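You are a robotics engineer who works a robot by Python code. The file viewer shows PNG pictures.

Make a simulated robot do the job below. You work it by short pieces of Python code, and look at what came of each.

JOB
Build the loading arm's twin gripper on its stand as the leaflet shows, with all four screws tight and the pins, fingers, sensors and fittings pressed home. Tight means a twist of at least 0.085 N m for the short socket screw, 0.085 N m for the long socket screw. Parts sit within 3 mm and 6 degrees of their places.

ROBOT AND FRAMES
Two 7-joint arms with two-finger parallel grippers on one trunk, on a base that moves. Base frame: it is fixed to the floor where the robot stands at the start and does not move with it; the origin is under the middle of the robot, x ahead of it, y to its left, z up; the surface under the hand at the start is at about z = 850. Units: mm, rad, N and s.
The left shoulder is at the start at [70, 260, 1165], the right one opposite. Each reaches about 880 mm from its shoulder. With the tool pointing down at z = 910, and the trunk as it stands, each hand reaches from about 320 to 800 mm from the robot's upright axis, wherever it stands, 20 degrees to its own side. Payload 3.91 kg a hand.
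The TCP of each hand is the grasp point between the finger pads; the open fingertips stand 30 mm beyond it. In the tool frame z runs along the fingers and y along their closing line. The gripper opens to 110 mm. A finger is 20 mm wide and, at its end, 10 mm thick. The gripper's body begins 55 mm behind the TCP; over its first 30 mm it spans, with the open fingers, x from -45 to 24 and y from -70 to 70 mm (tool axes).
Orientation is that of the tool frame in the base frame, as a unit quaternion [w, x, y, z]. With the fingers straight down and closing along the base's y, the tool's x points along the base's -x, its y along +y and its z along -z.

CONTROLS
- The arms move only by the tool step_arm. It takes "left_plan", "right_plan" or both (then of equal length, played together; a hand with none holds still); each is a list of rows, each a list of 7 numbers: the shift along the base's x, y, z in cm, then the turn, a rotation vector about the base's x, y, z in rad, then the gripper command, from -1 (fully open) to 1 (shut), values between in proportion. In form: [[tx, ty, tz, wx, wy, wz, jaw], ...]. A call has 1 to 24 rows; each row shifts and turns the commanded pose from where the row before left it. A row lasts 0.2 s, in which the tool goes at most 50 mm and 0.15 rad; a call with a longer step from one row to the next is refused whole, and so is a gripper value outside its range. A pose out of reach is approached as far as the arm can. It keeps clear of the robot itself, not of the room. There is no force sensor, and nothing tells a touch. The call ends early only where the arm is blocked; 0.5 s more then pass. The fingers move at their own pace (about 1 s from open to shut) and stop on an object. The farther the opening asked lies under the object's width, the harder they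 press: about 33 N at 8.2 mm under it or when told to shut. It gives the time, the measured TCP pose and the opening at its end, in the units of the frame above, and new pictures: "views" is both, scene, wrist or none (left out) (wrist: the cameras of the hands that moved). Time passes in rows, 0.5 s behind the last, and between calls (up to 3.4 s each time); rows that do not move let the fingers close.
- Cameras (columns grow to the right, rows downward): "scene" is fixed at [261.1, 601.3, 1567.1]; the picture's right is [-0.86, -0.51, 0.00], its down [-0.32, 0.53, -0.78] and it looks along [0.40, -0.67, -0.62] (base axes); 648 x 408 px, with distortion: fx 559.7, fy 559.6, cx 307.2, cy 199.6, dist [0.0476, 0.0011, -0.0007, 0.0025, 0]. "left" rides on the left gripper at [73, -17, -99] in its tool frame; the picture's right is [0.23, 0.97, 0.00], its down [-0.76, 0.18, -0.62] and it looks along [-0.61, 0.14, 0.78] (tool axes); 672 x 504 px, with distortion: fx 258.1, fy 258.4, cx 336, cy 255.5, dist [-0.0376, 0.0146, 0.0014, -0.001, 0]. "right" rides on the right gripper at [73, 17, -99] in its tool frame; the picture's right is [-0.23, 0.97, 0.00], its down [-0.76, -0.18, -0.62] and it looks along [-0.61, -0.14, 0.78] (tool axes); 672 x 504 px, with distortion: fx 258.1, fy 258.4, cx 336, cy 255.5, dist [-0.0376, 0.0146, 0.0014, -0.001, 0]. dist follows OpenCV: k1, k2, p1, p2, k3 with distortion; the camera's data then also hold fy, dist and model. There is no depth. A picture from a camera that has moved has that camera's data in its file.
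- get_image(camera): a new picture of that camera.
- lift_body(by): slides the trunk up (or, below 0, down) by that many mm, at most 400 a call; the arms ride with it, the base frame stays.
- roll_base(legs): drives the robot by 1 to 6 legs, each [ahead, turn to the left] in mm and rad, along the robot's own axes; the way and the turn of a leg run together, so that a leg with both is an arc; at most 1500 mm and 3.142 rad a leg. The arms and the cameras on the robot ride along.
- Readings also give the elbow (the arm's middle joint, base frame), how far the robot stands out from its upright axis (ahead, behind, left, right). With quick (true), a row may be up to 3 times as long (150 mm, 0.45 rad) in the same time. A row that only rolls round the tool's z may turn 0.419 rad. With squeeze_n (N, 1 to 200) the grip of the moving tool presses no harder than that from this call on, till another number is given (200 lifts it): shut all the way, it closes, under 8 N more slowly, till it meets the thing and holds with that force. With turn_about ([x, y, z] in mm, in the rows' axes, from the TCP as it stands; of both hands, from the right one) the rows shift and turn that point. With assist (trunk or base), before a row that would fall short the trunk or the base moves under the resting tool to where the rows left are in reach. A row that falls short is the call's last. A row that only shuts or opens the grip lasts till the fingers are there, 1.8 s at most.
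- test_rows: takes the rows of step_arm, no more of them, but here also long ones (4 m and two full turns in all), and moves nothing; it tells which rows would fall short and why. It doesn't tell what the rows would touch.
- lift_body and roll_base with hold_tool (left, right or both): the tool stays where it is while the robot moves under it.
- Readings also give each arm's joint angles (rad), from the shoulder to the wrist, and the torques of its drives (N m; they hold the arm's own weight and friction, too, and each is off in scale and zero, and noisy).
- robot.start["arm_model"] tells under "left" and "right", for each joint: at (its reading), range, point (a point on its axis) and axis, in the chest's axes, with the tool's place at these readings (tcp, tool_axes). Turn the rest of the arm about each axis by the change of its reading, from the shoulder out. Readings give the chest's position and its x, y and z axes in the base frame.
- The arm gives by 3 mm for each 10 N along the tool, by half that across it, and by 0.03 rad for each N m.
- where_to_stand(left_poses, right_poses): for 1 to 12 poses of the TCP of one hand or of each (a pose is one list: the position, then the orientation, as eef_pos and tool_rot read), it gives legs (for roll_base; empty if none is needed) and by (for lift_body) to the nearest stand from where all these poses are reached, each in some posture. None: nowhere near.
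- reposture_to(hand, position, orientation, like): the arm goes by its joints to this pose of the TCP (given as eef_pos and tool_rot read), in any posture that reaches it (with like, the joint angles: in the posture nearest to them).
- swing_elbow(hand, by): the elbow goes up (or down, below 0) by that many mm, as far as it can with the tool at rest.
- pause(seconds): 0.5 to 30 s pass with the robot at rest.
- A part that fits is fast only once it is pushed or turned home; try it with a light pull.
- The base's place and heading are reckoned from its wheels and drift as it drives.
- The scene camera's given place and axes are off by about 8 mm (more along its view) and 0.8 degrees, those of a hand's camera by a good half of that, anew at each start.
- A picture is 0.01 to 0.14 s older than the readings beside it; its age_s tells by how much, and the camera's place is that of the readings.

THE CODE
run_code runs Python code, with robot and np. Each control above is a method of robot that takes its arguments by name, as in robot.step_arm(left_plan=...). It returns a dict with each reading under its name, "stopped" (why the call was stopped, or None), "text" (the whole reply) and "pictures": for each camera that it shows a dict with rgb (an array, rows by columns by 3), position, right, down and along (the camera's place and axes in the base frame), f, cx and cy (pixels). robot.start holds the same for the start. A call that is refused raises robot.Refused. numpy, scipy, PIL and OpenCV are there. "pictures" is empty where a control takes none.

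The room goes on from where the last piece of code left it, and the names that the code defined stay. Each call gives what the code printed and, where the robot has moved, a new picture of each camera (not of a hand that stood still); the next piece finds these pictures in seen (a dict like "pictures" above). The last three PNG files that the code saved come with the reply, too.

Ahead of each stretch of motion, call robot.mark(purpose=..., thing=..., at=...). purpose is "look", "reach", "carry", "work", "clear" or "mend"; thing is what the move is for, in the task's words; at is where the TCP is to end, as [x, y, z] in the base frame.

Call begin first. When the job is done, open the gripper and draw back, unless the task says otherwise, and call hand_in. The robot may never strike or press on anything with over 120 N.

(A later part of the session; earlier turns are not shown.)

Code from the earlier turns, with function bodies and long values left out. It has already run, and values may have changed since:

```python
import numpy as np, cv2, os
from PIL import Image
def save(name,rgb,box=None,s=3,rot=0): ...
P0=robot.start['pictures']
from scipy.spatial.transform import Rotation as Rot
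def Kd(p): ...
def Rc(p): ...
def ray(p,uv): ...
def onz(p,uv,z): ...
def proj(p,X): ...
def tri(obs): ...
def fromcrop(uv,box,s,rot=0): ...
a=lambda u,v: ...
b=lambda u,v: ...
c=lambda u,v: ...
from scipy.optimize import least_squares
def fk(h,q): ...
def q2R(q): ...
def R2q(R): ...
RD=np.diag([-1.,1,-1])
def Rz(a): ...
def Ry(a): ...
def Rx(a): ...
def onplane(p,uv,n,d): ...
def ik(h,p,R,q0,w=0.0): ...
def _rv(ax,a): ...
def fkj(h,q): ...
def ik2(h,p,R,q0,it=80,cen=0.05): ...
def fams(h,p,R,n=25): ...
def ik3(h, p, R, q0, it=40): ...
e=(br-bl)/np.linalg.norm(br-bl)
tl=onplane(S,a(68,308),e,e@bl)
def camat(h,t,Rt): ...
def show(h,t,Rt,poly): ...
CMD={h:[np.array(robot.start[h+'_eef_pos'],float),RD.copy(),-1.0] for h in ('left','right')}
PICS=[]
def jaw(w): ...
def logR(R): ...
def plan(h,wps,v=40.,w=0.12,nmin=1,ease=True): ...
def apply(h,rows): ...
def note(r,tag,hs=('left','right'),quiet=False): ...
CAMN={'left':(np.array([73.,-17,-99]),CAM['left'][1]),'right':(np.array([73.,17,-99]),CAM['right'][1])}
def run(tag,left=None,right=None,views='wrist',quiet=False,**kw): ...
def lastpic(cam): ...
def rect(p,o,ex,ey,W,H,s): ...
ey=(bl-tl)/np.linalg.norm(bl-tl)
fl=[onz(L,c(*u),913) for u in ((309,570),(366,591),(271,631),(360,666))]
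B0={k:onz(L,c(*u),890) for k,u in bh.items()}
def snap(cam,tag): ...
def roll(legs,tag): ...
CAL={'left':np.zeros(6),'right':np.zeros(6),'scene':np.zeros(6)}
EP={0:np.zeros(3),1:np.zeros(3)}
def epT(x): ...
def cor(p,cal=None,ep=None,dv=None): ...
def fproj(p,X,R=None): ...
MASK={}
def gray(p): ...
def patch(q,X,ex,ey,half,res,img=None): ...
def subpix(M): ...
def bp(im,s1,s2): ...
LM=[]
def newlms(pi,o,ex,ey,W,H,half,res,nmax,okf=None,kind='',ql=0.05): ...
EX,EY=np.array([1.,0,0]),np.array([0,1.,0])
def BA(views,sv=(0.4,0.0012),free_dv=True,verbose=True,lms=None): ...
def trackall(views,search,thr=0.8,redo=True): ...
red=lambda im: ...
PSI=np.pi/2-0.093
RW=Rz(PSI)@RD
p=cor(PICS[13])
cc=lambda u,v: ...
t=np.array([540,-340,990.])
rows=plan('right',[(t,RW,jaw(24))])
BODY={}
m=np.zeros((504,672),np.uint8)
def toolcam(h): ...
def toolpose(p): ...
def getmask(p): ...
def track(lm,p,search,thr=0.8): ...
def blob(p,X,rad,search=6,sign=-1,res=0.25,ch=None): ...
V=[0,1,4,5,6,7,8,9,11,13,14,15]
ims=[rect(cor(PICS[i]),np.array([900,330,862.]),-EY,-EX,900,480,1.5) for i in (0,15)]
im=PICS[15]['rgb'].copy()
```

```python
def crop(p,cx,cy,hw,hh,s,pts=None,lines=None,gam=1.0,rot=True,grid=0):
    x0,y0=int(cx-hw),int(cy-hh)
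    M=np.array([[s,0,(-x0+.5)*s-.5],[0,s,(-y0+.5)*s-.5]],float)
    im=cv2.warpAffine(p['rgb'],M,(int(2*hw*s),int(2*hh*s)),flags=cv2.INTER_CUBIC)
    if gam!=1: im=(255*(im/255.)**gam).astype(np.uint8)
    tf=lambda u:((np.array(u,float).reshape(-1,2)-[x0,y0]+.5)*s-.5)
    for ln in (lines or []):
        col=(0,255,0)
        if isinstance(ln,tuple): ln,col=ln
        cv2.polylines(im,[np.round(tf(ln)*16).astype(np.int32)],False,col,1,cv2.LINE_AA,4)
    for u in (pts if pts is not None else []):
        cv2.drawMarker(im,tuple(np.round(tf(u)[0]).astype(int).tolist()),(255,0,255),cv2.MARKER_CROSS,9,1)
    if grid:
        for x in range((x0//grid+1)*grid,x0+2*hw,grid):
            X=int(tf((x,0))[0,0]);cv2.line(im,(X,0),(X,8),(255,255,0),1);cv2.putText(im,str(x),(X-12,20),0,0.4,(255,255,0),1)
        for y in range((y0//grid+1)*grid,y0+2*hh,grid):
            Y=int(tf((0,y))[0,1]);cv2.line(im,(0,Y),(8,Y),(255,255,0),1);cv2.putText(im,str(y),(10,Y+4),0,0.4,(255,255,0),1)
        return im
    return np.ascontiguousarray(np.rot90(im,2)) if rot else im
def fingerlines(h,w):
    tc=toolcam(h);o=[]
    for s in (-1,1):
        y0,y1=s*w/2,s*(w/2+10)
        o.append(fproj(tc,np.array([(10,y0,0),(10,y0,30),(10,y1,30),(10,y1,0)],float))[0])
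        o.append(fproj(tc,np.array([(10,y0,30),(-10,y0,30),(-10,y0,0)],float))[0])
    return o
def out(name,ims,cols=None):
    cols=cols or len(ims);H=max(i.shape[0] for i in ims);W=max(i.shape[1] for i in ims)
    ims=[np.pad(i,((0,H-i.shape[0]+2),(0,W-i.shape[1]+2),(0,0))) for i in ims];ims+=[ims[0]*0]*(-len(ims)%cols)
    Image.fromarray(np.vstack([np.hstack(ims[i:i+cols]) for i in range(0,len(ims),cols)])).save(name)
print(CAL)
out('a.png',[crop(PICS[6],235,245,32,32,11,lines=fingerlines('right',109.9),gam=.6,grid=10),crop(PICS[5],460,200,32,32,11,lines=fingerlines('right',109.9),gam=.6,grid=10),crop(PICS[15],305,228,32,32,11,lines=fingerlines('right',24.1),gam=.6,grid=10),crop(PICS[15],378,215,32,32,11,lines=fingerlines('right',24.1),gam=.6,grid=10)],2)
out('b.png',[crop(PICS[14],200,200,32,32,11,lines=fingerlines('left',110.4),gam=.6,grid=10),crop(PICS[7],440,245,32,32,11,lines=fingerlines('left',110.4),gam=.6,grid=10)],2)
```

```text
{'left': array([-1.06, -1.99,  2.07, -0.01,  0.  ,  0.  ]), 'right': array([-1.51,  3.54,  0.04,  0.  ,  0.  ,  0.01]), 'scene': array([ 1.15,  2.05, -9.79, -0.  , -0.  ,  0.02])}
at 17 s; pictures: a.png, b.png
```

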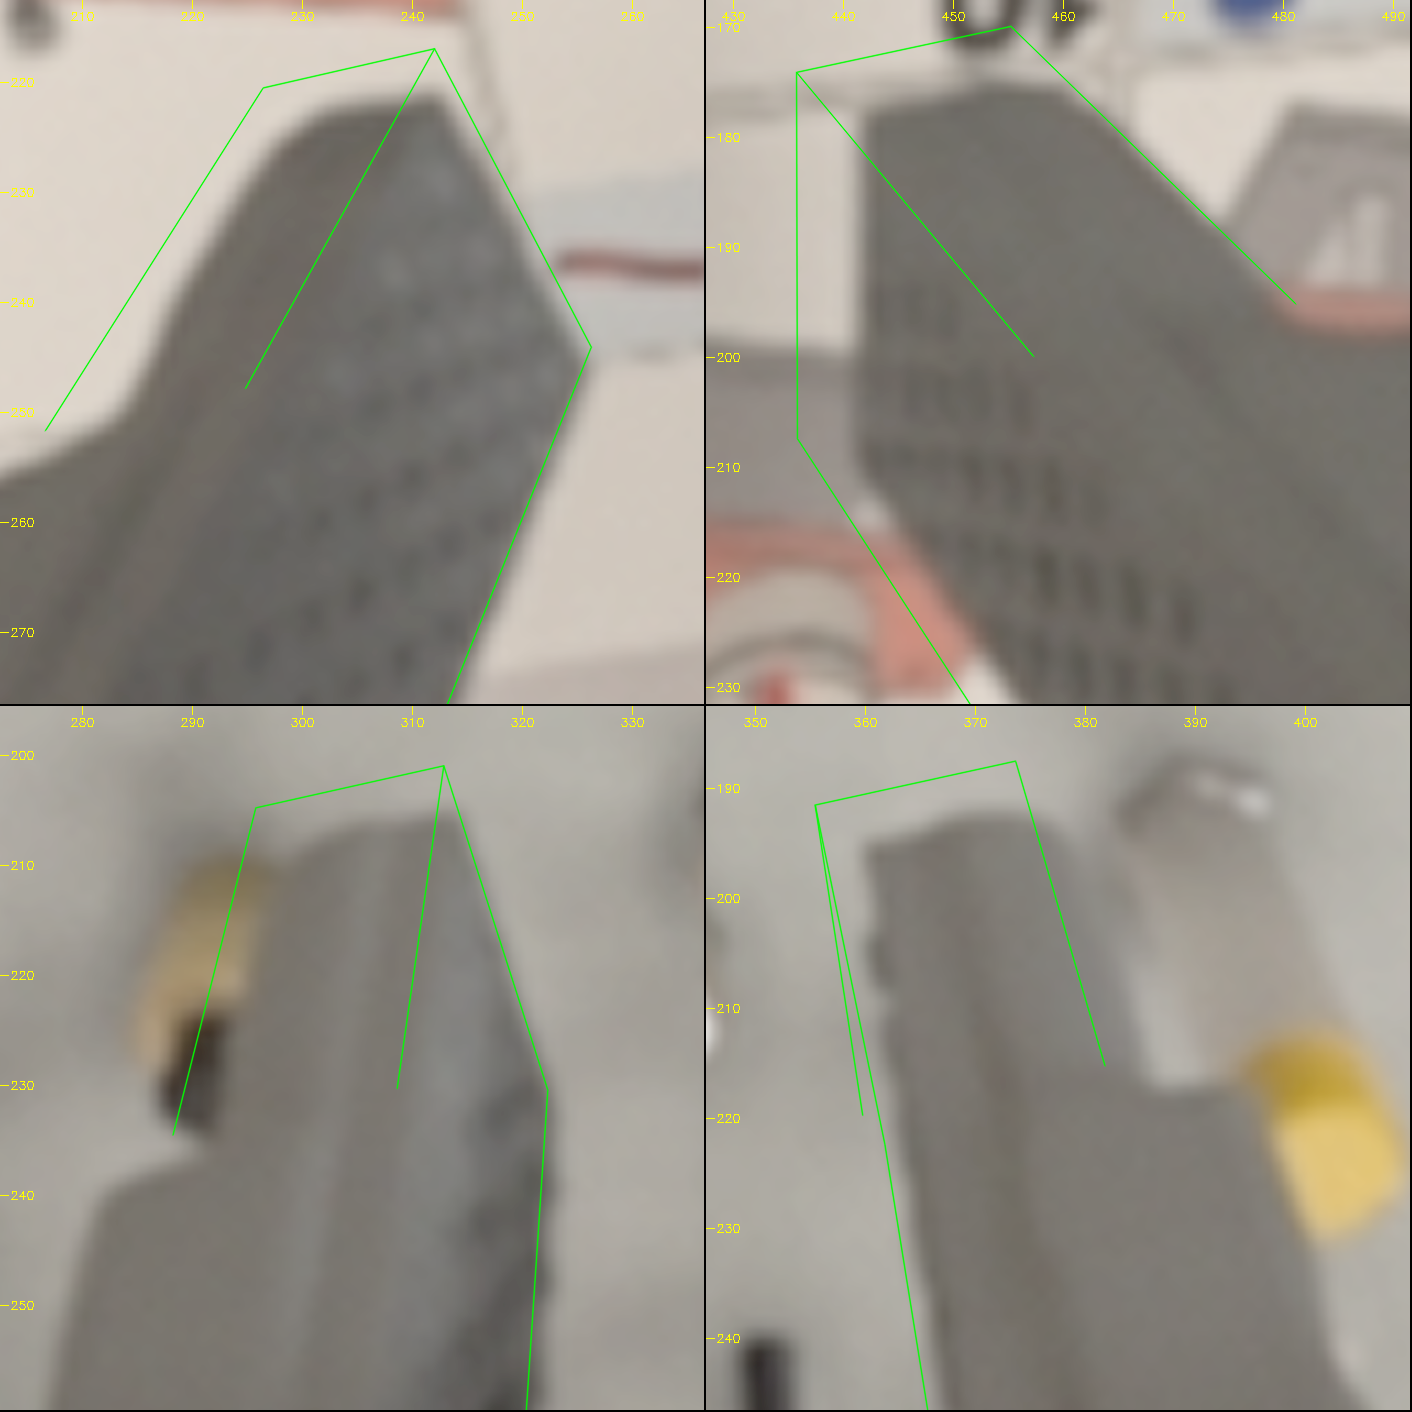

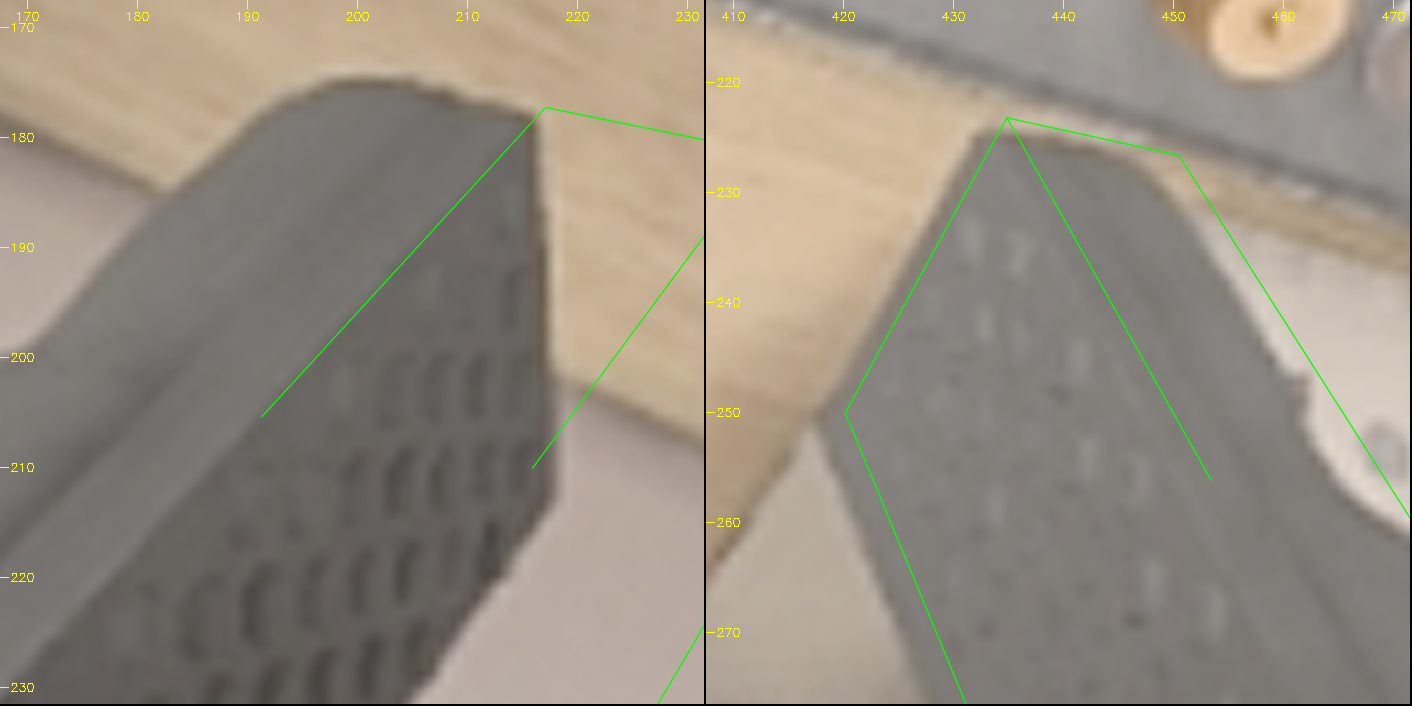

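```python
FC={'right':[((1,-54.95),(242.4,221.2)),((-1,-54.95),(256.3,245.5)),((1,54.95),(441.8,178.1)),((-1,54.95),(441.3,210.5)),((1,-12.05),(313.3,205.3)),((-1,-12.05),(323,231.5)),((1,12.05),(360.2,195.7))],
    'left':[((1,-55.1),(216.2,178.2)),((-1,-55.1),(218.2,212.5)),((1,55.1),(432.3,224.7)),((-1,55.1),(417.6,250.8))]}
HWD=[9.3]
def fres(h,cal):
    o,Q=CAMN[h];q=dict(P0[h]);R=Q@Rot.from_rotvec(cal[3:]).as_matrix();q['position']=o+Q@cal[:3]
    return (fproj(q,np.array([(s*HWD[0],y,30) for (s,y),u in FC[h]]),R)[0]-np.array([u for _,u in FC[h]])).ravel()
def BA(views,sv=(0.5,0.0012),verbose=True,lms=None,its=8):
    lms=[l for l in (LM if lms is None else lms) if sum(i in views for i in l['obs'])>=2]
    cams=['left','right','scene'];eps=[e_ for e_ in EP if e_!=1];vs=[i for i in views if PICS[i]['cam']!='scene']
    o1=18;o2=o1+3*len(eps);o3=o2+6*len(vs)
    x0=np.r_[np.concatenate([CAL[c_] for c_ in cams]),np.concatenate([EP[e_] for e_ in eps]),np.concatenate([PICS[i].get('dv',np.zeros(6)) for i in vs]),np.concatenate([l['X'] for l in lms])]
    ob={i:([k for k,l in enumerate(lms) if i in l['obs']]) for i in views}
    uv={i:np.array([lms[k]['obs'][i] for k in ob[i]]).reshape(-1,2) for i in views}
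    ww={i:np.array([1/lms[k].get('sig',0.15) for k in ob[i]]).reshape(-1,1) for i in views}
    pri=np.r_[[4,4,10],[.006]*3,[4,4,10],[.006]*3,[8,8,20],[.015]*3,np.tile([6,6,.012],len(eps)),np.tile([sv[0]]*3+[sv[1]]*3,len(vs))]
    def f(x):
        X=x[o3:].reshape(-1,3);o_=[]
        for i in views:
            p=PICS[i];ci=cams.index(p['cam'])
            ep=x[o1+3*eps.index(p['epoch']):][:3] if p['epoch'] in eps else np.zeros(3)
            dv=x[o2+6*vs.index(i):][:6] if i in vs else None
            o_.append(((fproj(cor(p,x[6*ci:6*ci+6],ep,dv),X[ob[i]])[0]-uv[i])*ww[i]).ravel())
        return np.r_[np.concatenate(o_),x[:o3]/pri,fres('left',x[:6])/0.5,fres('right',x[6:12])/0.5]
    from scipy import sparse
    x=x0.copy();stp=np.where(pri<0.1,1e-6,1e-4)
    rowlm=np.concatenate([np.repeat(ob[i],2) for i in views]).astype(int);nr=len(rowlm)
    rowv=np.concatenate([np.full(2*len(ob[i]),vs.index(i) if i in vs else -1) for i in views]).astype(int);sel=np.where(rowv>=0)[0]
    for it in range(its):
        r0=f(x);J=np.zeros((len(r0),len(x)))
        for k in range(o2):
            y=x.copy();y[k]+=stp[k];J[:,k]=(f(y)-r0)/stp[k]
        for k in range(6):
            y=x.copy();y[o2+k:o3:6]+=stp[o2+k];dd=(f(y)-r0)/stp[o2+k];J[sel,o2+6*rowv[sel]+k]=dd[sel]
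        J[nr+np.arange(o3),np.arange(o3)]=1/pri
        for k in range(3):
            y=x.copy();y[o3+k::3]+=1e-4;dd=(f(y)-r0)/1e-4;J[np.arange(nr),o3+3*rowlm+k]=dd[:nr]
        w=np.ones(len(r0));e2=np.repeat(np.hypot(r0[:nr:2],r0[1:nr:2]),2);w[:nr]=1/(1+(e2/(2.0 if it>1 else 20))**2)
        Js=sparse.csr_matrix(J);Hs=(Js.T@sparse.diags(w)@Js).toarray()+1e-4*np.eye(len(x));dx=-np.linalg.solve(Hs,Js.T@(w*r0));x+=dx
        if it>2 and np.abs(dx[:o3]).max()<0.02: break
    sd=np.sqrt(np.diag(np.linalg.inv(Hs)))
    for k,c_ in enumerate(cams): CAL[c_]=x[6*k:6*k+6].copy()
    for k,e_ in enumerate(eps): EP[e_]=x[o1+3*k:o1+3*k+3].copy()
    for k,i in enumerate(vs): PICS[i]['dv']=x[o2+6*k:o2+6*k+6].copy()
    for k,l in enumerate(lms): l['X']=x[o3+3*k:o3+3*k+3].copy();l['sd']=sd[o3+3*k:o3+3*k+3]
    sc_=np.array([1,1,1,1e3,1e3,1e3])
    if verbose:
        for k,c_ in enumerate(cams): print(c_,CAL[c_]*sc_,'sd',sd[6*k:6*k+6]*sc_)
        print({e_:EP[e_]*[1,1,1e3] for e_ in eps},'fingers',fres('left',CAL['left']),fres('right',CAL['right']))
        for i in views:
            if not ob[i] or (verbose is not True and i not in verbose): continue
            er=np.linalg.norm(fproj(cor(PICS[i]),np.array([lms[k]['X'] for k in ob[i]]))[0]-uv[i],axis=1)
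            print(i,PICS[i]['cam'],PICS[i]['tag'],len(er),'med %.2f max %.2f'%(np.median(er),er.max()),PICS[i].get('dv',np.zeros(6))*sc_)
BA(V);
for p in PICS: p.pop('mask',None)
for l in LM:
    if l.get('name') in('cL','cR','hpL','hpR','hkL','hkR'): print(l['name'],l['X'],l.get('sd'),list(l['obs']))
for (i,j,X) in ((13,1,(520,-440)),(0,7,(800,20)),(0,14,(800,20)),(0,8,(800,20)),(9,13,(500,-450))):
    sc=[];zs=np.arange(840,870,.5)
    for z in zs:
        A_=patch(cor(PICS[i]),np.r_[X,z],EX,EY,22,0.7)[0];B_=patch(cor(PICS[j]),np.r_[X,z],EX,EY,22,0.7)[0]
        sc.append(np.corrcoef(bp(A_,1.5,6).ravel(),bp(B_,1.5,6).ravel())[0,1] if A_ is not None and B_ is not None else 0)
    print(i,j,zs[np.argmax(sc)],max(sc))
```

```text
left [  4.35  -3.93  13.71 -10.99   3.7    0.36] sd [0.45 0.32 0.31 2.03 2.68 1.4 ]
right [-2.73  0.64  3.44 -2.19  0.58  3.19] sd [0.23 0.27 0.31 1.64 1.29 1.27]
scene [-0.26 12.   -7.22 -5.79 -9.04 19.46] sd [2.86 3.64 1.98 3.66 3.13 3.55]
{0: array([-1.54,  3.57,  3.41])} fingers [ 0.16  0.13 -0.05 -0.26  0.03 -0.34 -0.01  0.37] [ 0.25 -0.25 -0.12  0.96 -0.71 -0.1  -0.64 -1.01  1.79 -0.35  0.92  1.24 -1.49 -0.2 ]
0 left start 20 med 0.10 max 0.21 [ 0.07 -0.38 -0.46 -0.2   0.05  0.75]
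1 right start 29 med 0.06 max 0.19 [ 0.79  0.21 -0.1   0.03 -1.46  0.57]
4 right leaf1b 25 med 0.02 max 0.06 [ 0.02 -0.26 -0.24  0.07  0.47 -0.4 ]
5 right leaf2 33 med 0.03 max 0.13 [-0.04 -0.88 -0.53  0.98  0.64  0.21]
6 right lift 32 med 0.02 max 0.06 [-1.08  0.91 -0.12  0.97  1.31  0.48]
7 left lift 20 med 0.07 max 0.23 [ 0.17  0.13 -0.03 -0.3  -0.22 -0.37]
8 scene lift 20 med 0.03 max 0.17 [0. 0. 0. 0. 0. 0.]
11 left repost 20 med 0.09 max 0.25 [ 0.05  0.29  0.59  0.34 -0.66 -0.43]
13 right roll1 26 med 0.06 max 0.25 [-0.16  0.55  1.37 -0.24 -1.69  0.11]
14 left roll1 18 med 0.09 max 0.33 [-0.07 -0.23  0.    0.09  0.28  0.08]
15 right pin1a 8 med 0.04 max 0.10 [ 0.25 -0.37 -0.45 -0.96  0.37 -0.52]
cL [729.33 193.95 877.87] [0.96 1.16 1.07] [0, 7, 8, 11, 14]
cR [714.43  27.04 876.84] [0.9  0.98 1.04] [0, 1, 7, 8, 11, 14]
hpL [603.71 135.37 894.04] [0.83 0.93 1.18] [0, 7, 8, 11, 14]
hpR [601.22 107.63 894.26] [0.83 0.91 1.22] [0, 7, 8, 11, 14]
hkL [575.56 144.77 894.09] [0.84 0.94 1.25] [0, 7, 8, 11]
hkR [571.61 103.16 894.23] [0.82 0.89 1.32] [0, 7, 8, 11]
13 1 840.0 0
0 7 850.5 0.950687405864879
0 14 850.5 0.9492802235228034
0 8 849.5 0.9641158909174274
9 13 840.0 0
at 17 s; pictures: none, as the robot has not moved
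```

```python
ZT=850.3
def circ(X,r,n=48,ax=None):
    t=np.linspace(0,2*np.pi,n+1)
    if ax is None: e1,e2=EX,EY
    else:
        e1=np.cross(ax,[0,1,0] if abs(ax[1])<.9 else [1,0,0]);e1/=np.linalg.norm(e1);e2=np.cross(ax,e1)
    return np.array(X,float)+r*(np.cos(t)[:,None]*e1+np.sin(t)[:,None]*e2)
def cyl(q,xy,segs):
    """outline of upright cylinders (r,z0,z1)"""
    o=[]
    for r_,z0,z1 in segs:
        o+= [fproj(q,circ(np.r_[xy[:2],z],r_))[0] for z in (z0,z1)]
        d_=np.r_[q['position'][:2]-xy[:2],0];D=np.linalg.norm(d_);d_/=D;s_=np.array([-d_[1],d_[0],0]);ca=min(r_/D,1)
        for sg in (-1,1):
            P=np.r_[xy[:2],0]+r_*(ca*d_+sg*np.sqrt(1-ca*ca)*s_);o.append(fproj(q,np.array([P+[0,0,z0],P+[0,0,z1]]))[0])
    return o
def look(views,X,segs=None,hw=20,s=9,gam=0.8,grid=0,cols=None,name='a.png',extra=None):
    ims=[]
    for i in views:
        p=PICS[i];q=cor(p);u=fproj(q,np.array(X,float))[0]
        ln=(cyl(q,np.array(X,float),segs) if segs else [])+([fproj(q,l)[0] for l in extra] if extra else [])
        ims.append(crop(p,u[0],u[1],hw,hw,s,lines=ln,gam=gam,grid=grid,rot=p['cam']!='scene'))
    if name: out(name,ims,cols)
    return ims
a15=lambda u,v:fromcrop((u,v),(170,0,620,290),3.5,2)
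C13,C15,C1,C2,C9=[cor(PICS[i]) for i in (13,15,1,2,9)]
pB=tri([(C15,a15(1016,438)),(C1,b(1124,674)),(C2,a(1116,831))]);pA=tri([(C15,a15(971,271)),(C13,cc(899,716)),(C1,b(1006,689)),(C2,a(1066,883))]);print(pA,pB)
print('senB',tri([(C15,a15(784,425)),(C1,b(1105,778)),(C2,a(1237,783))]))
print('corner',tri([(C15,a15(743,650)),(C1,b(1203,861)),(C2,a(1291,878))]),tri([(C13,cc(232,687)),(C1,b(413,976)),(C2,a(962,1265))]))
ims=look([15,13,9,1,2],pB[0]-[0,0,5],[(4,860,pB[0][2])],hw=14,s=10,name=None)+look([15,13,9,1,2],pB[0]-[0,0,5],None,hw=14,s=10,name=None)+look([15,13,9,1,2],pA[0]-[0,0,5],[(4,860,pA[0][2])],hw=14,s=10,name=None)+look([15,13,9,1,2],pA[0]-[0,0,5],None,hw=14,s=10,name=None)
out('a.png',ims,5)
print(toolpose(PICS[15]))
```

```text
(array([ 552.58, -294.13,  870.26]), [1.2, 1.22, 0.31, 0.33]) (array([ 549.01, -340.21,  868.54]), [1.22, 0.69, 0.12])
senB (array([ 500.84, -336.4 ,  911.04]), [0.8, 0.45, 0.13])
corner (array([ 477.13, -361.09,  855.66]), [1.75, 0.36, 0.72]) (array([502.45, -78.  , 857.69]), [0.77, 0.19, 0.29])
(array([ 540.4 , -339.97,  990.56]), array([[-0.09, -1.  , -0.  ],
       [-1.  ,  0.09,  0.  ],
       [-0.  ,  0.  , -1.  ]]))
at 17 s; pictures: a.png
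```

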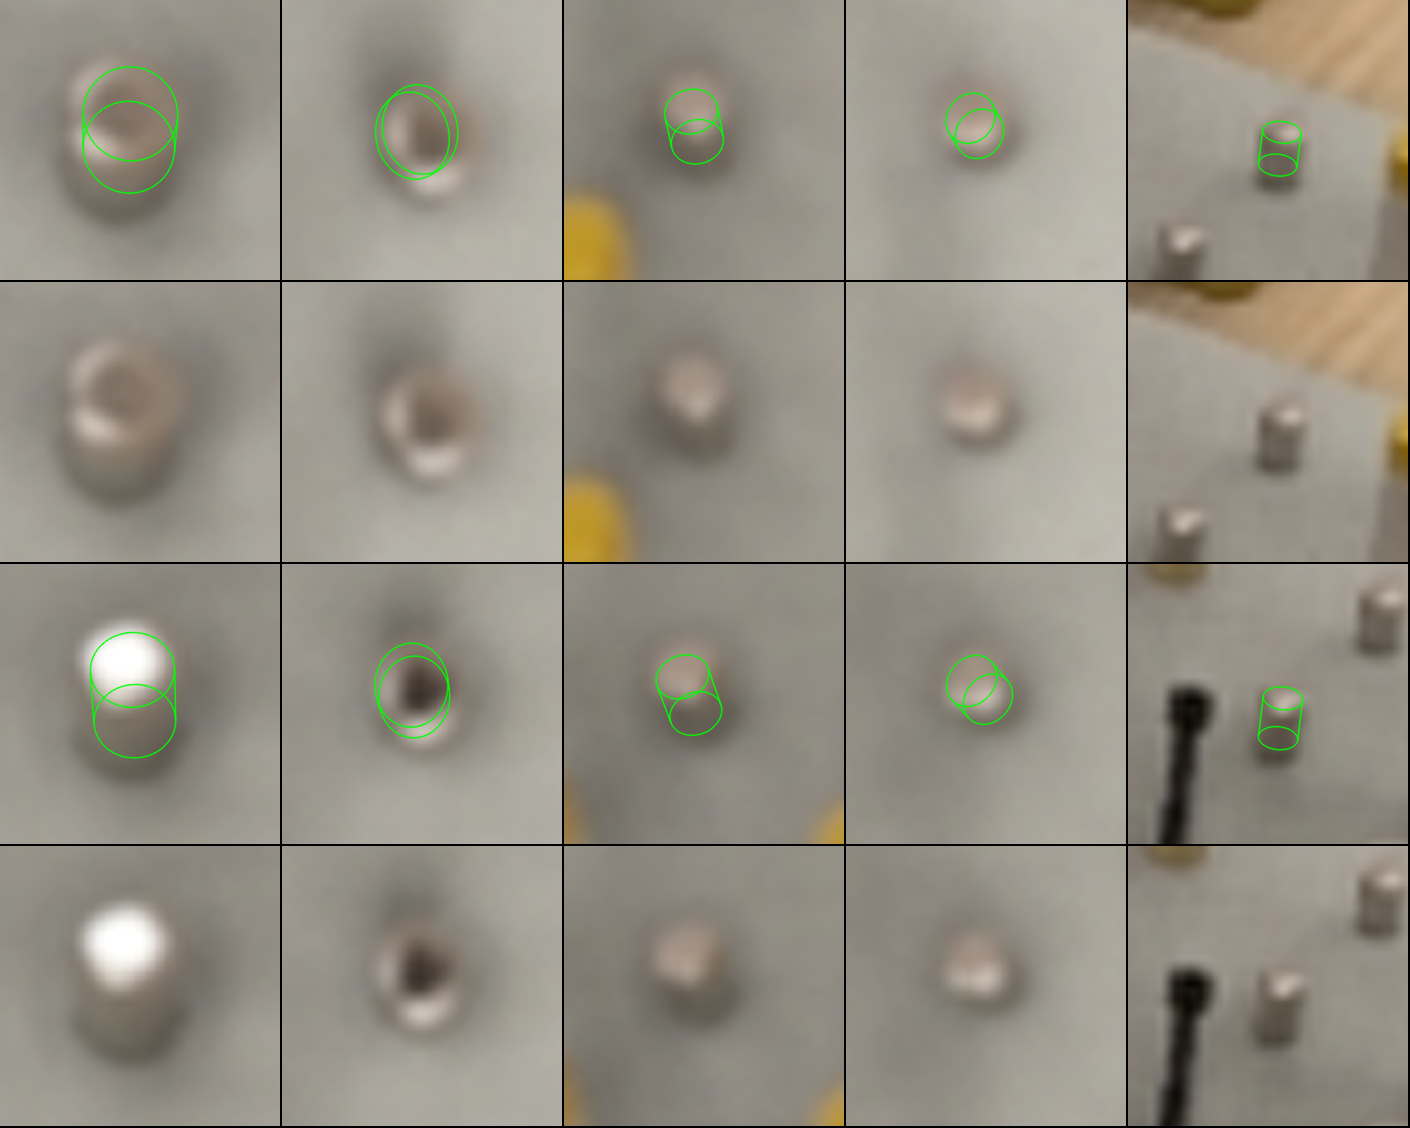

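```python
def addpatch(pi,X,half,res=0.35,name=None,ex=EX,ey=EY,**kw):
    p=PICS[pi];q=cor(p);X=np.array(X,float);T,uv=patch(q,X,ex,ey,half+4,res,gray(p))
    if T is None: return None
    n=int(round(4/res));LM.append(dict(X=X,ex=ex,ey=ey,half=half,res=res,T=bp(T,0.8/res,kw.get('s2',5)/res)[n:-n,n:-n].copy(),obs={pi:fproj(q,X)[0]},ref=pi,kind='patch',**kw))
    if name: LM[-1]['name']=name
    return LM[-1]
def addblob(name,X,rad,**kw):
    LM.append(dict(X=np.array(X,float),rad=rad,obs={},kind='blob',name=name,**kw));return LM[-1]
yel=lambda im:im[...,0]-im[...,2]
blu=lambda im:im[...,2]
addpatch(15,onz(C15,a15(743,650),856),5,name='bs_nr',sig=0.3);addpatch(13,onz(C13,cc(232,687),856),5,name='bs_nl',sig=0.3);addpatch(13,onz(C13,cc(1212,353),856),4,name='bs_fr',sig=0.3)
ub=np.array([np.sin(0.093),np.cos(0.093),0]);vb=np.array([np.cos(0.093),-np.sin(0.093),0])
C0=cor(PICS[0])
addblob('body1',tri([(C13,cc(609,210)),(C0,c(889,519))])[0],2.8,search=3);addblob('body2',tri([(C13,cc(785,268)),(C0,c(1073,574))])[0],2.8,search=3)
for k,(u1,u2) in enumerate((((311,636),(484,888)),((428,696),(610,868)),((553,758),(742,851)),((689,824),(869,831)))):
    X=tri([(C13,cc(*u1)),(C1,b(*u2))]);print(X);addblob('fit%d'%k,X[0],1.8,search=2,ch=blu,sig=0.25)
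def offboard(X):
    x,y=X[:2]
    v_=(X-[477,-361,0])@vb;u_=(X-[477,-361,0])@ub
    if v_<-22: return False
    if -25<u_<310: return False
    if u_<=-25: return v_<62 and u_>-215
    s=(X-[588,122,0]);sv_,su=s@vb,s@ub
    if abs(su)>175: return False
    return (-112<sv_<-62) or (sv_>185 and su<-15 and sv_<270)
n1=newlms(0,np.array([900,330,ZT]),-EY,-EX,420,450,11,0.5,40,offboard,'wood',0.00001)
n2=newlms(13,np.array([560,-340,ZT]),-EY,-EX,260,150,11,0.5,20,offboard,'wood',0.00001);print(n1,n2)
for l in LM:
    if l['kind']=='wood': l['sig']=0.25;l['iso']=0.04
trackall(V,4,0.75);BA(V);trackall(V,3,0.75);BA(V,verbose=False)
for l in LM:
    if l['kind'] in('wood','patch','blob'): print(l.get('name',''),l['X'],list(l['obs']))
```

```text
(array([ 522.05, -105.49,  874.2 ]), [0.84, 0.8])
(array([ 517.43, -153.8 ,  879.39]), [0.35, 0.31])
(array([ 513.46, -198.65,  876.67]), [0.04, 0.03])
(array([ 509.6 , -245.18,  879.12]), [0.06, 0.05])
16 1
left [ 4.46 -3.63 13.58 -9.04  3.25 -1.23] sd [0.22 0.25 0.29 1.55 1.11 0.89]
right [-2.69  0.8   3.5  -0.98  0.37  3.07] sd [0.18 0.23 0.28 1.29 0.94 0.98]
scene [-1.03 12.25 -7.03 -4.55 -7.59 16.49] sd [1.62 1.44 1.07 1.39 1.52 1.84]
{0: array([-1.55,  3.28,  3.3 ])} fingers [ 0.37 -0.05  0.08 -0.46 -0.12 -0.22 -0.15  0.49] [ 0.23 -0.23 -0.15  1.01 -0.71 -0.09 -0.62 -0.98  1.78 -0.33  0.91  1.28 -1.49 -0.19]
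0 left start 46 med 0.04 max 0.22 [ 0.27 -0.97 -0.5   0.57  0.29  1.01]
1 right start 36 med 0.07 max 0.30 [ 0.96  0.2  -0.15  0.07 -1.85  0.77]
4 right leaf1b 26 med 0.02 max 0.08 [-0.19 -0.25 -0.26 -0.21  0.8  -0.06]
5 right leaf2 35 med 0.03 max 0.12 [-0.2  -0.8  -0.52  0.55  0.77  0.28]
6 right lift 32 med 0.03 max 0.08 [-1.11  1.08 -0.27  0.51  1.38  0.57]
7 left lift 64 med 0.04 max 0.28 [ 0.29  0.33  0.29 -0.77 -0.28 -0.24]
8 scene lift 35 med 0.04 max 0.19 [0. 0. 0. 0. 0. 0.]
9 right repost 4 med 0.12 max 0.27 [ 0.12  0.08 -0.13  0.29 -0.11 -0.67]
11 left repost 63 med 0.05 max 0.26 [-0.15  0.35  0.86  0.21 -1.29 -0.71]
13 right roll1 39 med 0.07 max 0.38 [-0.2   0.44  1.47  0.06 -1.61 -0.35]
14 left roll1 28 med 0.08 max 0.42 [-0.14 -0.08 -0.05 -0.51  0.41  0.34]
15 right pin1a 11 med 0.06 max 0.17 [ 0.36 -0.41 -0.7  -1.21  0.38 -0.61]
bs_nr [ 476.55 -362.05  858.94] [15, 1, 9]
bs_nl [501.39 -78.96 858.36] [13, 1, 8]
bs_fr [ 708.14 -382.79  859.91] [13, 5, 7]
body1 [ 689.69 -133.24  895.46] [0, 7, 8, 11, 13]
body2 [ 682.55 -212.92  895.32] [0, 7, 8, 11, 13]
fit0 [ 521.54 -107.94  879.87] [1, 13, 7, 8, 11]
fit1 [ 517.26 -153.7   879.47] [1, 13, 8]
fit2 [ 513.22 -199.7   879.82] [1, 13]
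fit3 [ 509.13 -245.51  879.75] [1, 13, 8]
 [514.95  50.16 848.12] [0, 7, 8, 9, 11, 13]
 [818.16 -15.47 849.93] [0, 7, 11, 14]
 [508.85  97.32 848.16] [0, 7, 8, 11, 13, 9]
 [511.85 166.7  848.5 ] [0, 7, 8, 11]
 [823.86  68.6  850.19] [0, 7, 8, 11, 14]
 [514.9  129.52 848.39] [0, 7, 8, 11, 13]
 [526.93 187.81 848.66] [0, 7, 8, 11]
 [514.83 204.83 848.71] [0, 7, 8, 11]
 [839.98  65.6  850.25] [0, 7, 8, 11, 14]
 [525.82 270.87 849.13] [0, 7, 11, 14]
 [806.45  -6.67 849.56] [0, 7, 11, 14]
 [511.89  83.35 848.17] [0, 7, 8, 11, 13, 9]
 [503.72 140.57 848.41] [0, 7, 8, 11]
 [842.54  19.58 849.3 ] [0, 7, 11, 14]
 [513.02  20.91 848.24] [0, 1, 7, 8, 9, 11, 13]
 [531.88 224.92 848.68] [0, 7, 8, 11]
 [ 527.09 -414.77  846.84] [13, 1, 9, 15]
at 17 s; pictures: none, as the robot has not moved
```

```python
src=None
def BA(views,sv=(0.55,0.0012),verbose=True,lms=None,its=8):
    from scipy import sparse
    lms=[l for l in (LM if lms is None else lms) if sum(i in views for i in l['obs'])>=2]
    cams=['left','right','scene'];eps=[e_ for e_ in EP if e_!=1];vs=[i for i in views if PICS[i]['cam']!='scene']
    o1=18;o2=o1+3*len(eps);o3=o2+6*len(vs)
    x0=np.r_[np.concatenate([CAL[c_] for c_ in cams]),np.concatenate([EP[e_] for e_ in eps]),np.concatenate([PICS[i].get('dv',np.zeros(6)) for i in vs]),np.concatenate([l['X'] for l in lms])]
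    ob={i:([k for k,l in enumerate(lms) if i in l['obs']]) for i in views}
    uv={i:np.array([lms[k]['obs'][i] for k in ob[i]]).reshape(-1,2) for i in views}
    ww={i:np.array([1/lms[k].get('sig',0.15) for k in ob[i]]).reshape(-1,1) for i in views}
    pri=np.r_[[4,4,10],[.006]*3,[4,4,10],[.006]*3,[8,8,20],[.015]*3,np.tile([6,6,.012],len(eps)),np.tile([sv[0]]*3+[sv[1]]*3,len(vs))]
    Z=[]
    for g_ in set(l['zg'] for l in lms if 'zg' in l):
        ks=np.array([k for k,l in enumerate(lms) if l.get('zg')==g_])
        for k in ks:
            row=np.zeros(len(x0));row[o3+3*ks+2]=-1/len(ks);row[o3+3*k+2]+=1;Z.append(row/0.08)
    Z=sparse.csr_matrix(np.array(Z));ZZ=(Z.T@Z).toarray()
    def f(x):
        X=x[o3:].reshape(-1,3);o_=[]
        for i in views:
            p=PICS[i];ci=cams.index(p['cam'])
            ep=x[o1+3*eps.index(p['epoch']):][:3] if p['epoch'] in eps else np.zeros(3)
            dv=x[o2+6*vs.index(i):][:6] if i in vs else None
            o_.append(((fproj(cor(p,x[6*ci:6*ci+6],ep,dv),X[ob[i]])[0]-uv[i])*ww[i]).ravel())
        return np.r_[np.concatenate(o_),x[:o3]/pri,fres('left',x[:6])/0.5,fres('right',x[6:12])/0.5]
    x=x0.copy();stp=np.where(pri<0.1,1e-6,1e-4)
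    rowlm=np.concatenate([np.repeat(ob[i],2) for i in views]).astype(int);nr=len(rowlm)
    rowv=np.concatenate([np.full(2*len(ob[i]),vs.index(i) if i in vs else -1) for i in views]).astype(int);sel=np.where(rowv>=0)[0]
    for it in range(its):
        r0=f(x);J=np.zeros((len(r0),len(x)))
        for k in range(o2):
            y=x.copy();y[k]+=stp[k];J[:,k]=(f(y)-r0)/stp[k]
        for k in range(6):
            y=x.copy();y[o2+k:o3:6]+=stp[o2+k];dd=(f(y)-r0)/stp[o2+k];J[sel,o2+6*rowv[sel]+k]=dd[sel]
        J[nr+np.arange(o3),np.arange(o3)]=1/pri
        for k in range(3):
            y=x.copy();y[o3+k::3]+=1e-4;dd=(f(y)-r0)/1e-4;J[np.arange(nr),o3+3*rowlm+k]=dd[:nr]
        w=np.ones(len(r0));e2=np.repeat(np.hypot(r0[:nr:2],r0[1:nr:2]),2);w[:nr]=1/(1+(e2/(2.0 if it>1 else 20))**2)
        Js=sparse.csr_matrix(J);Hs=(Js.T@sparse.diags(w)@Js).toarray()+ZZ+1e-4*np.eye(len(x));dx=-np.linalg.solve(Hs,Js.T@(w*r0)+ZZ@x);x+=dx
        if it>2 and np.abs(dx[:o3]).max()<0.02: break
    sd=np.sqrt(np.diag(np.linalg.inv(Hs)))
    for k,c_ in enumerate(cams): CAL[c_]=x[6*k:6*k+6].copy()
    for k,e_ in enumerate(eps): EP[e_]=x[o1+3*k:o1+3*k+3].copy()
    for k,i in enumerate(vs): PICS[i]['dv']=x[o2+6*k:o2+6*k+6].copy()
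    for k,l in enumerate(lms): l['X']=x[o3+3*k:o3+3*k+3].copy();l['sd']=sd[o3+3*k:o3+3*k+3]
    sc_=np.array([1,1,1,1e3,1e3,1e3])
    if verbose:
        for k,c_ in enumerate(cams): print(c_,CAL[c_]*sc_,'sd',sd[6*k:6*k+6]*sc_)
        print({e_:EP[e_]*[1,1,1e3] for e_ in eps},{g_:round(float(np.mean([l['X'][2] for l in lms if l.get('zg')==g_])),2) for g_ in set(l['zg'] for l in lms if 'zg' in l)})
        for i in views:
            if not ob[i] or (verbose is not True and i not in verbose): continue
            er=np.linalg.norm(fproj(cor(PICS[i]),np.array([lms[k]['X'] for k in ob[i]]))[0]-uv[i],axis=1)
            print(i,PICS[i]['cam'],PICS[i]['tag'],len(er),'med %.2f max %.2f'%(np.median(er),er.max()),PICS[i].get('dv',np.zeros(6))*sc_)
for l in LM:
    if l['kind'] in('wood','bar','fl'): l['zg']=l['kind']
    if l.get('name','').startswith('fit'): l['zg']='fit'
    if l.get('name','').startswith('body'): l['zg']='body'
def lm(n): return [l for l in LM if l.get('name')==n][-1]
BA(V)
C13,C15,C1,C2,C9=[cor(PICS[i]) for i in (13,15,1,2,9)]
pB=tri([(C15,a15(1016,438)),(C13,cc(1043,776)),(C1,b(1124,674)),(C2,a(1116,831))]);pA=tri([(C15,a15(971,271)),(C13,cc(899,716)),(C1,b(1006,689)),(C2,a(1066,883))]);print(pA,pB)
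ims=look([15,13,9,1,2],pB[0]-[0,0,5],[(4.5,857,pB[0][2])],hw=14,s=10,name=None)+look([15,13,9,1,2],pA[0]-[0,0,5],[(4.5,857,pA[0][2])],hw=14,s=10,name=None)
ims+=look([0,7,14,13,8],lm('hpL')['X'],None,hw=14,s=10,name=None,extra=[circ(lm('hpL')['X'],4.5)])
out('a.png',ims,5)
for n in ('hpL','hpR','hkL','hkR'): print(lm(n)['X'])
```

```text
left [ 4.47 -3.38 13.71 -6.96  3.31 -1.68] sd [0.21 0.23 0.29 1.37 1.06 0.87]
right [-2.66  1.06  3.41  0.6   0.23  2.03] sd [0.17 0.22 0.28 1.19 0.88 0.82]
scene [-2.07 11.84 -7.67 -5.05 -6.22 13.48] sd [1.43 1.2  0.97 1.14 1.29 1.28]
{0: array([-1.4 ,  3.33,  3.65])} {'bar': 876.96, 'body': 895.37, 'wood': 848.27, 'fit': 880.08, 'fl': 894.44}
0 left start 46 med 0.05 max 0.20 [ 0.19 -0.99 -0.54  0.24  0.53  0.99]
1 right start 36 med 0.09 max 0.41 [ 1.18  0.31  0.11 -0.57 -1.78  0.49]
4 right leaf1b 26 med 0.02 max 0.10 [-0.33 -0.28 -0.33 -0.27  0.88  0.15]
5 right leaf2 35 med 0.04 max 0.11 [-0.46 -0.89 -0.57  0.4   0.72  0.33]
6 right lift 32 med 0.03 max 0.09 [-1.15  1.17 -0.35  0.35  1.33  0.53]
7 left lift 65 med 0.04 max 0.28 [ 0.41  0.33  0.28 -0.85 -0.24 -0.25]
8 scene lift 39 med 0.08 max 0.36 [0. 0. 0. 0. 0. 0.]
9 right repost 6 med 0.08 max 0.13 [ 0.2   0.04  0.06  0.48 -0.4  -0.54]
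11 left repost 64 med 0.05 max 0.28 [-0.05  0.34  0.85  0.13 -1.29 -0.72]
13 right roll1 40 med 0.08 max 0.31 [-0.07  0.42  1.53  0.13 -1.27 -0.32]
14 left roll1 29 med 0.09 max 0.40 [-0.12 -0.01 -0.13 -0.06  0.34  0.57]
15 right pin1a 12 med 0.04 max 0.16 [ 0.21 -0.48 -0.87 -1.06  0.65 -0.68]
(array([ 551.87, -295.23,  872.29]), [0.51, 0.71, 0.13, 0.19]) (array([ 548.15, -341.49,  871.13]), [1.12, 0.62, 0.39, 0.21])
[602.53 134.12 894.42]
[600.09 106.39 894.46]
[574.39 143.44 894.44]
[570.6  101.79 894.44]
at 17 s; pictures: a.png
```

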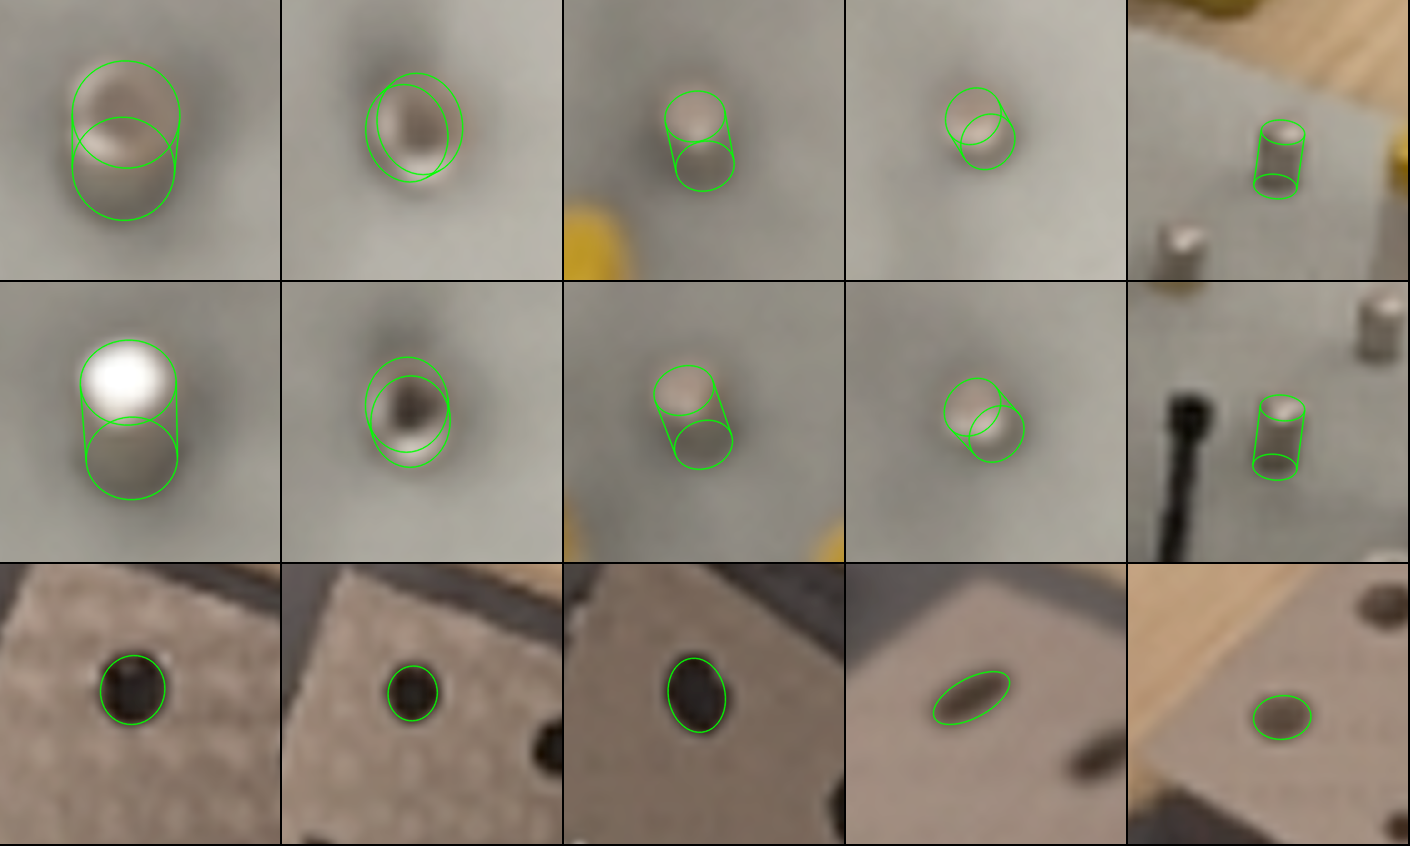

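```python
def locate(i,search=4,verbose=True,thr=0.75):
    """localise one new hand picture against the fixed landmarks"""
    p=PICS[i]
    for sr in (search,2.5):
        for l in LM:
            if 'sd' not in l or i>l.get('until',1e9) or i<l.get('since',-1): continue
            u=track(l,p,sr,thr) if 'T' in l else blob(p,l['X'],l['rad'],min(sr,l.get('search',6)),l.get('sign',-1),ch=l.get('ch')) if 'rad' in l else None
            if u is not None: l['obs'][i]=u
            else: l['obs'].pop(i,None)
        ls=[l for l in LM if i in l['obs'] and 'sd' in l]
        if not ls: print('no landmarks');return toolpose(p)
        X=np.array([l['X'] for l in ls]);U=np.array([l['obs'][i] for l in ls]);Wt=np.array([1/max(l.get('sig',.15),0.2) for l in ls])[:,None]
        pr=np.array([.6]*3+[.0013]*3);sc=np.array([1,1,1,1e-3,1e-3,1e-3])
        def f(y):
            e_=(fproj(cor(p,dv=y*sc),X)[0]-U)*Wt;n_=np.linalg.norm(e_,axis=1,keepdims=True)+1e-9
            return np.r_[(e_*np.sqrt(4*np.log1p(n_**2/4))/n_).ravel(),y*sc/pr]
        s=least_squares(f,np.zeros(6));p['dv']=s.x*sc
    er=np.linalg.norm(fproj(cor(p),X)[0]-U,axis=1);t,R=toolpose(p);h=p['cam']
    if verbose: print('loc',i,p['tag'],len(ls),'med %.2f max %.2f'%(np.median(er),er.max()),'dv',s.x,'tool',t,'-cmd',t-p['cmd'][h][0],'rot',1e3*logR(R@p['cmd'][h][1].T))
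    return t,R
def li(cam='right'): return [i for i,p in enumerate(PICS) if p['cam']==cam][-1]
r=run('pin1b',right=plan('right',[([548,-341.3,917],None,None)],v=30))
i=li();locate(i);V.append(i)
X=np.array([548.15,-341.4,872])
out('a.png',look([i],X-[0,0,7],[(4.5,857.5,872)],hw=30,s=12,name=None)+look([i],X-[0,0,7],None,hw=30,s=12,name=None))
```

```text
pin1b right cmd [ 548.  -341.3  917. ] d [-0.6  0.   0.3] dr(mrad) [ 3.  3. -0.] w 24.1 q [ 1.62  1.19 -2.16  2.09 -1.08 -0.24  1.14] camd [-0.89 -0.19  0.5 ]
loc 16 pin1b 4 med 0.11 max 0.14 dv [ 1.3   0.13  0.37  0.19 -1.48 -0.88] tool [ 548.72 -341.24  918.02] -cmd [0.72 0.06 1.02] rot [ 1.98 -0.88 -3.18]
at 19 s; pictures: scene, right, a.png
```

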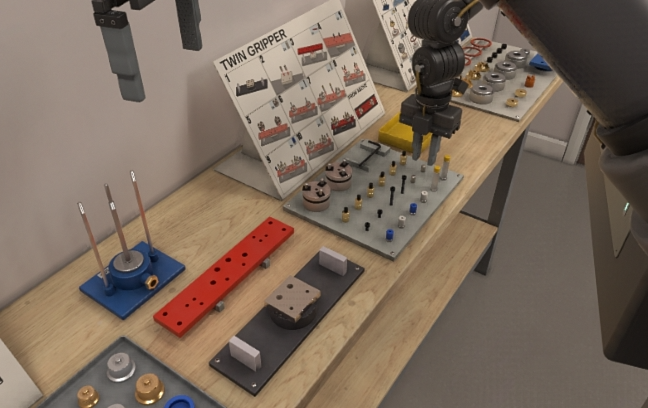

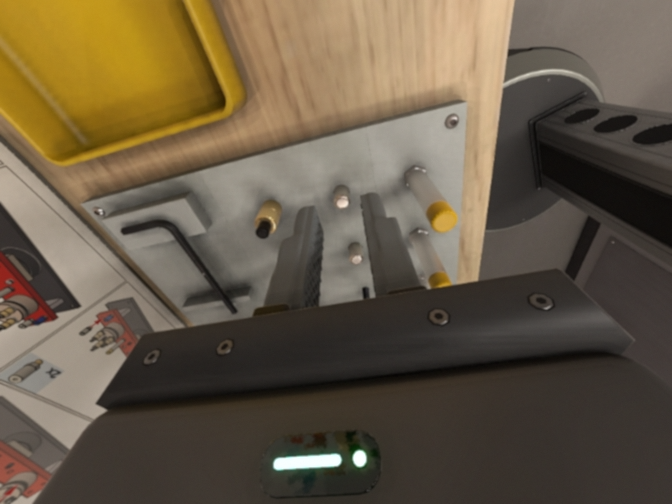

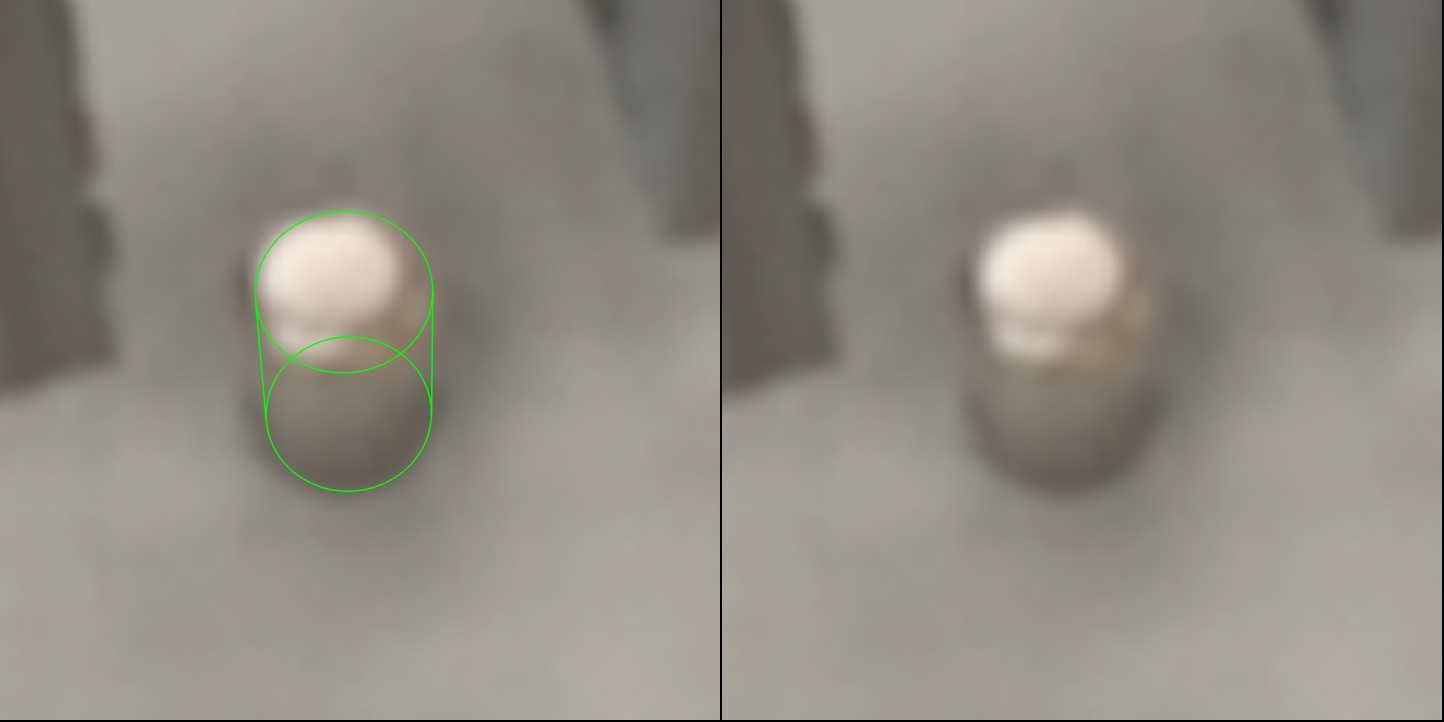

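```python
def hold(h,n,j=None): return [[0.]*6+[CMD[h][2] if j is None else j]]*n
r=run('pin1g',right=plan('right',[([547.7,-341.4,894.2],None,None)],v=14)+hold('right',1)+hold('right',1,1.0))
i=li();locate(i);V.append(i)
robot.mark(purpose='carry',thing='pin',at=[602,134,925])
r=run('pin1u',right=plan('right',[([547.7,-341.4,914],None,None,12),([552,-325,960],None,None)],v=30))
j=li();locate(j);V.append(j)
out('a.png',[crop(PICS[k],338,215,35,35,10,gam=.8) for k in (i,j)])
```

```text
pin1g right cmd [ 547.7 -341.4  894.2] d [ 0.3 -0.1 -0.8] dr(mrad) [3. 6. 5.] w 8.7 q [ 1.55  1.17 -2.17  2.04 -1.02 -0.26  1.1 ] camd [0.21 0.11 0.  ]
loc 17 pin1g 3 med 0.06 max 0.14 dv [ 1.13 -0.53  0.12 -0.21 -1.5  -0.18] tool [ 548.29 -341.34  894.49] -cmd [0.59 0.06 0.29] rot [3.55 3.32 5.71]
pin1u right cmd [ 552. -325.  960.] d [-3.3  3.2  1.8] dr(mrad) [3. 6. 5.] w 8.7 q [ 1.71  1.18 -2.09  2.17 -1.22 -0.17  1.26] camd [-0.89  1.51  1.2 ]
loc 18 pin1u 6 med 0.11 max 0.50 dv [ 0.24  0.39  0.44  0.6  -0.93 -0.83] tool [ 550.72 -322.73  961.76] -cmd [-1.28  2.27  1.76] rot [2.39 2.23 5.64]
at 22 s; pictures: scene, right, a.png
```

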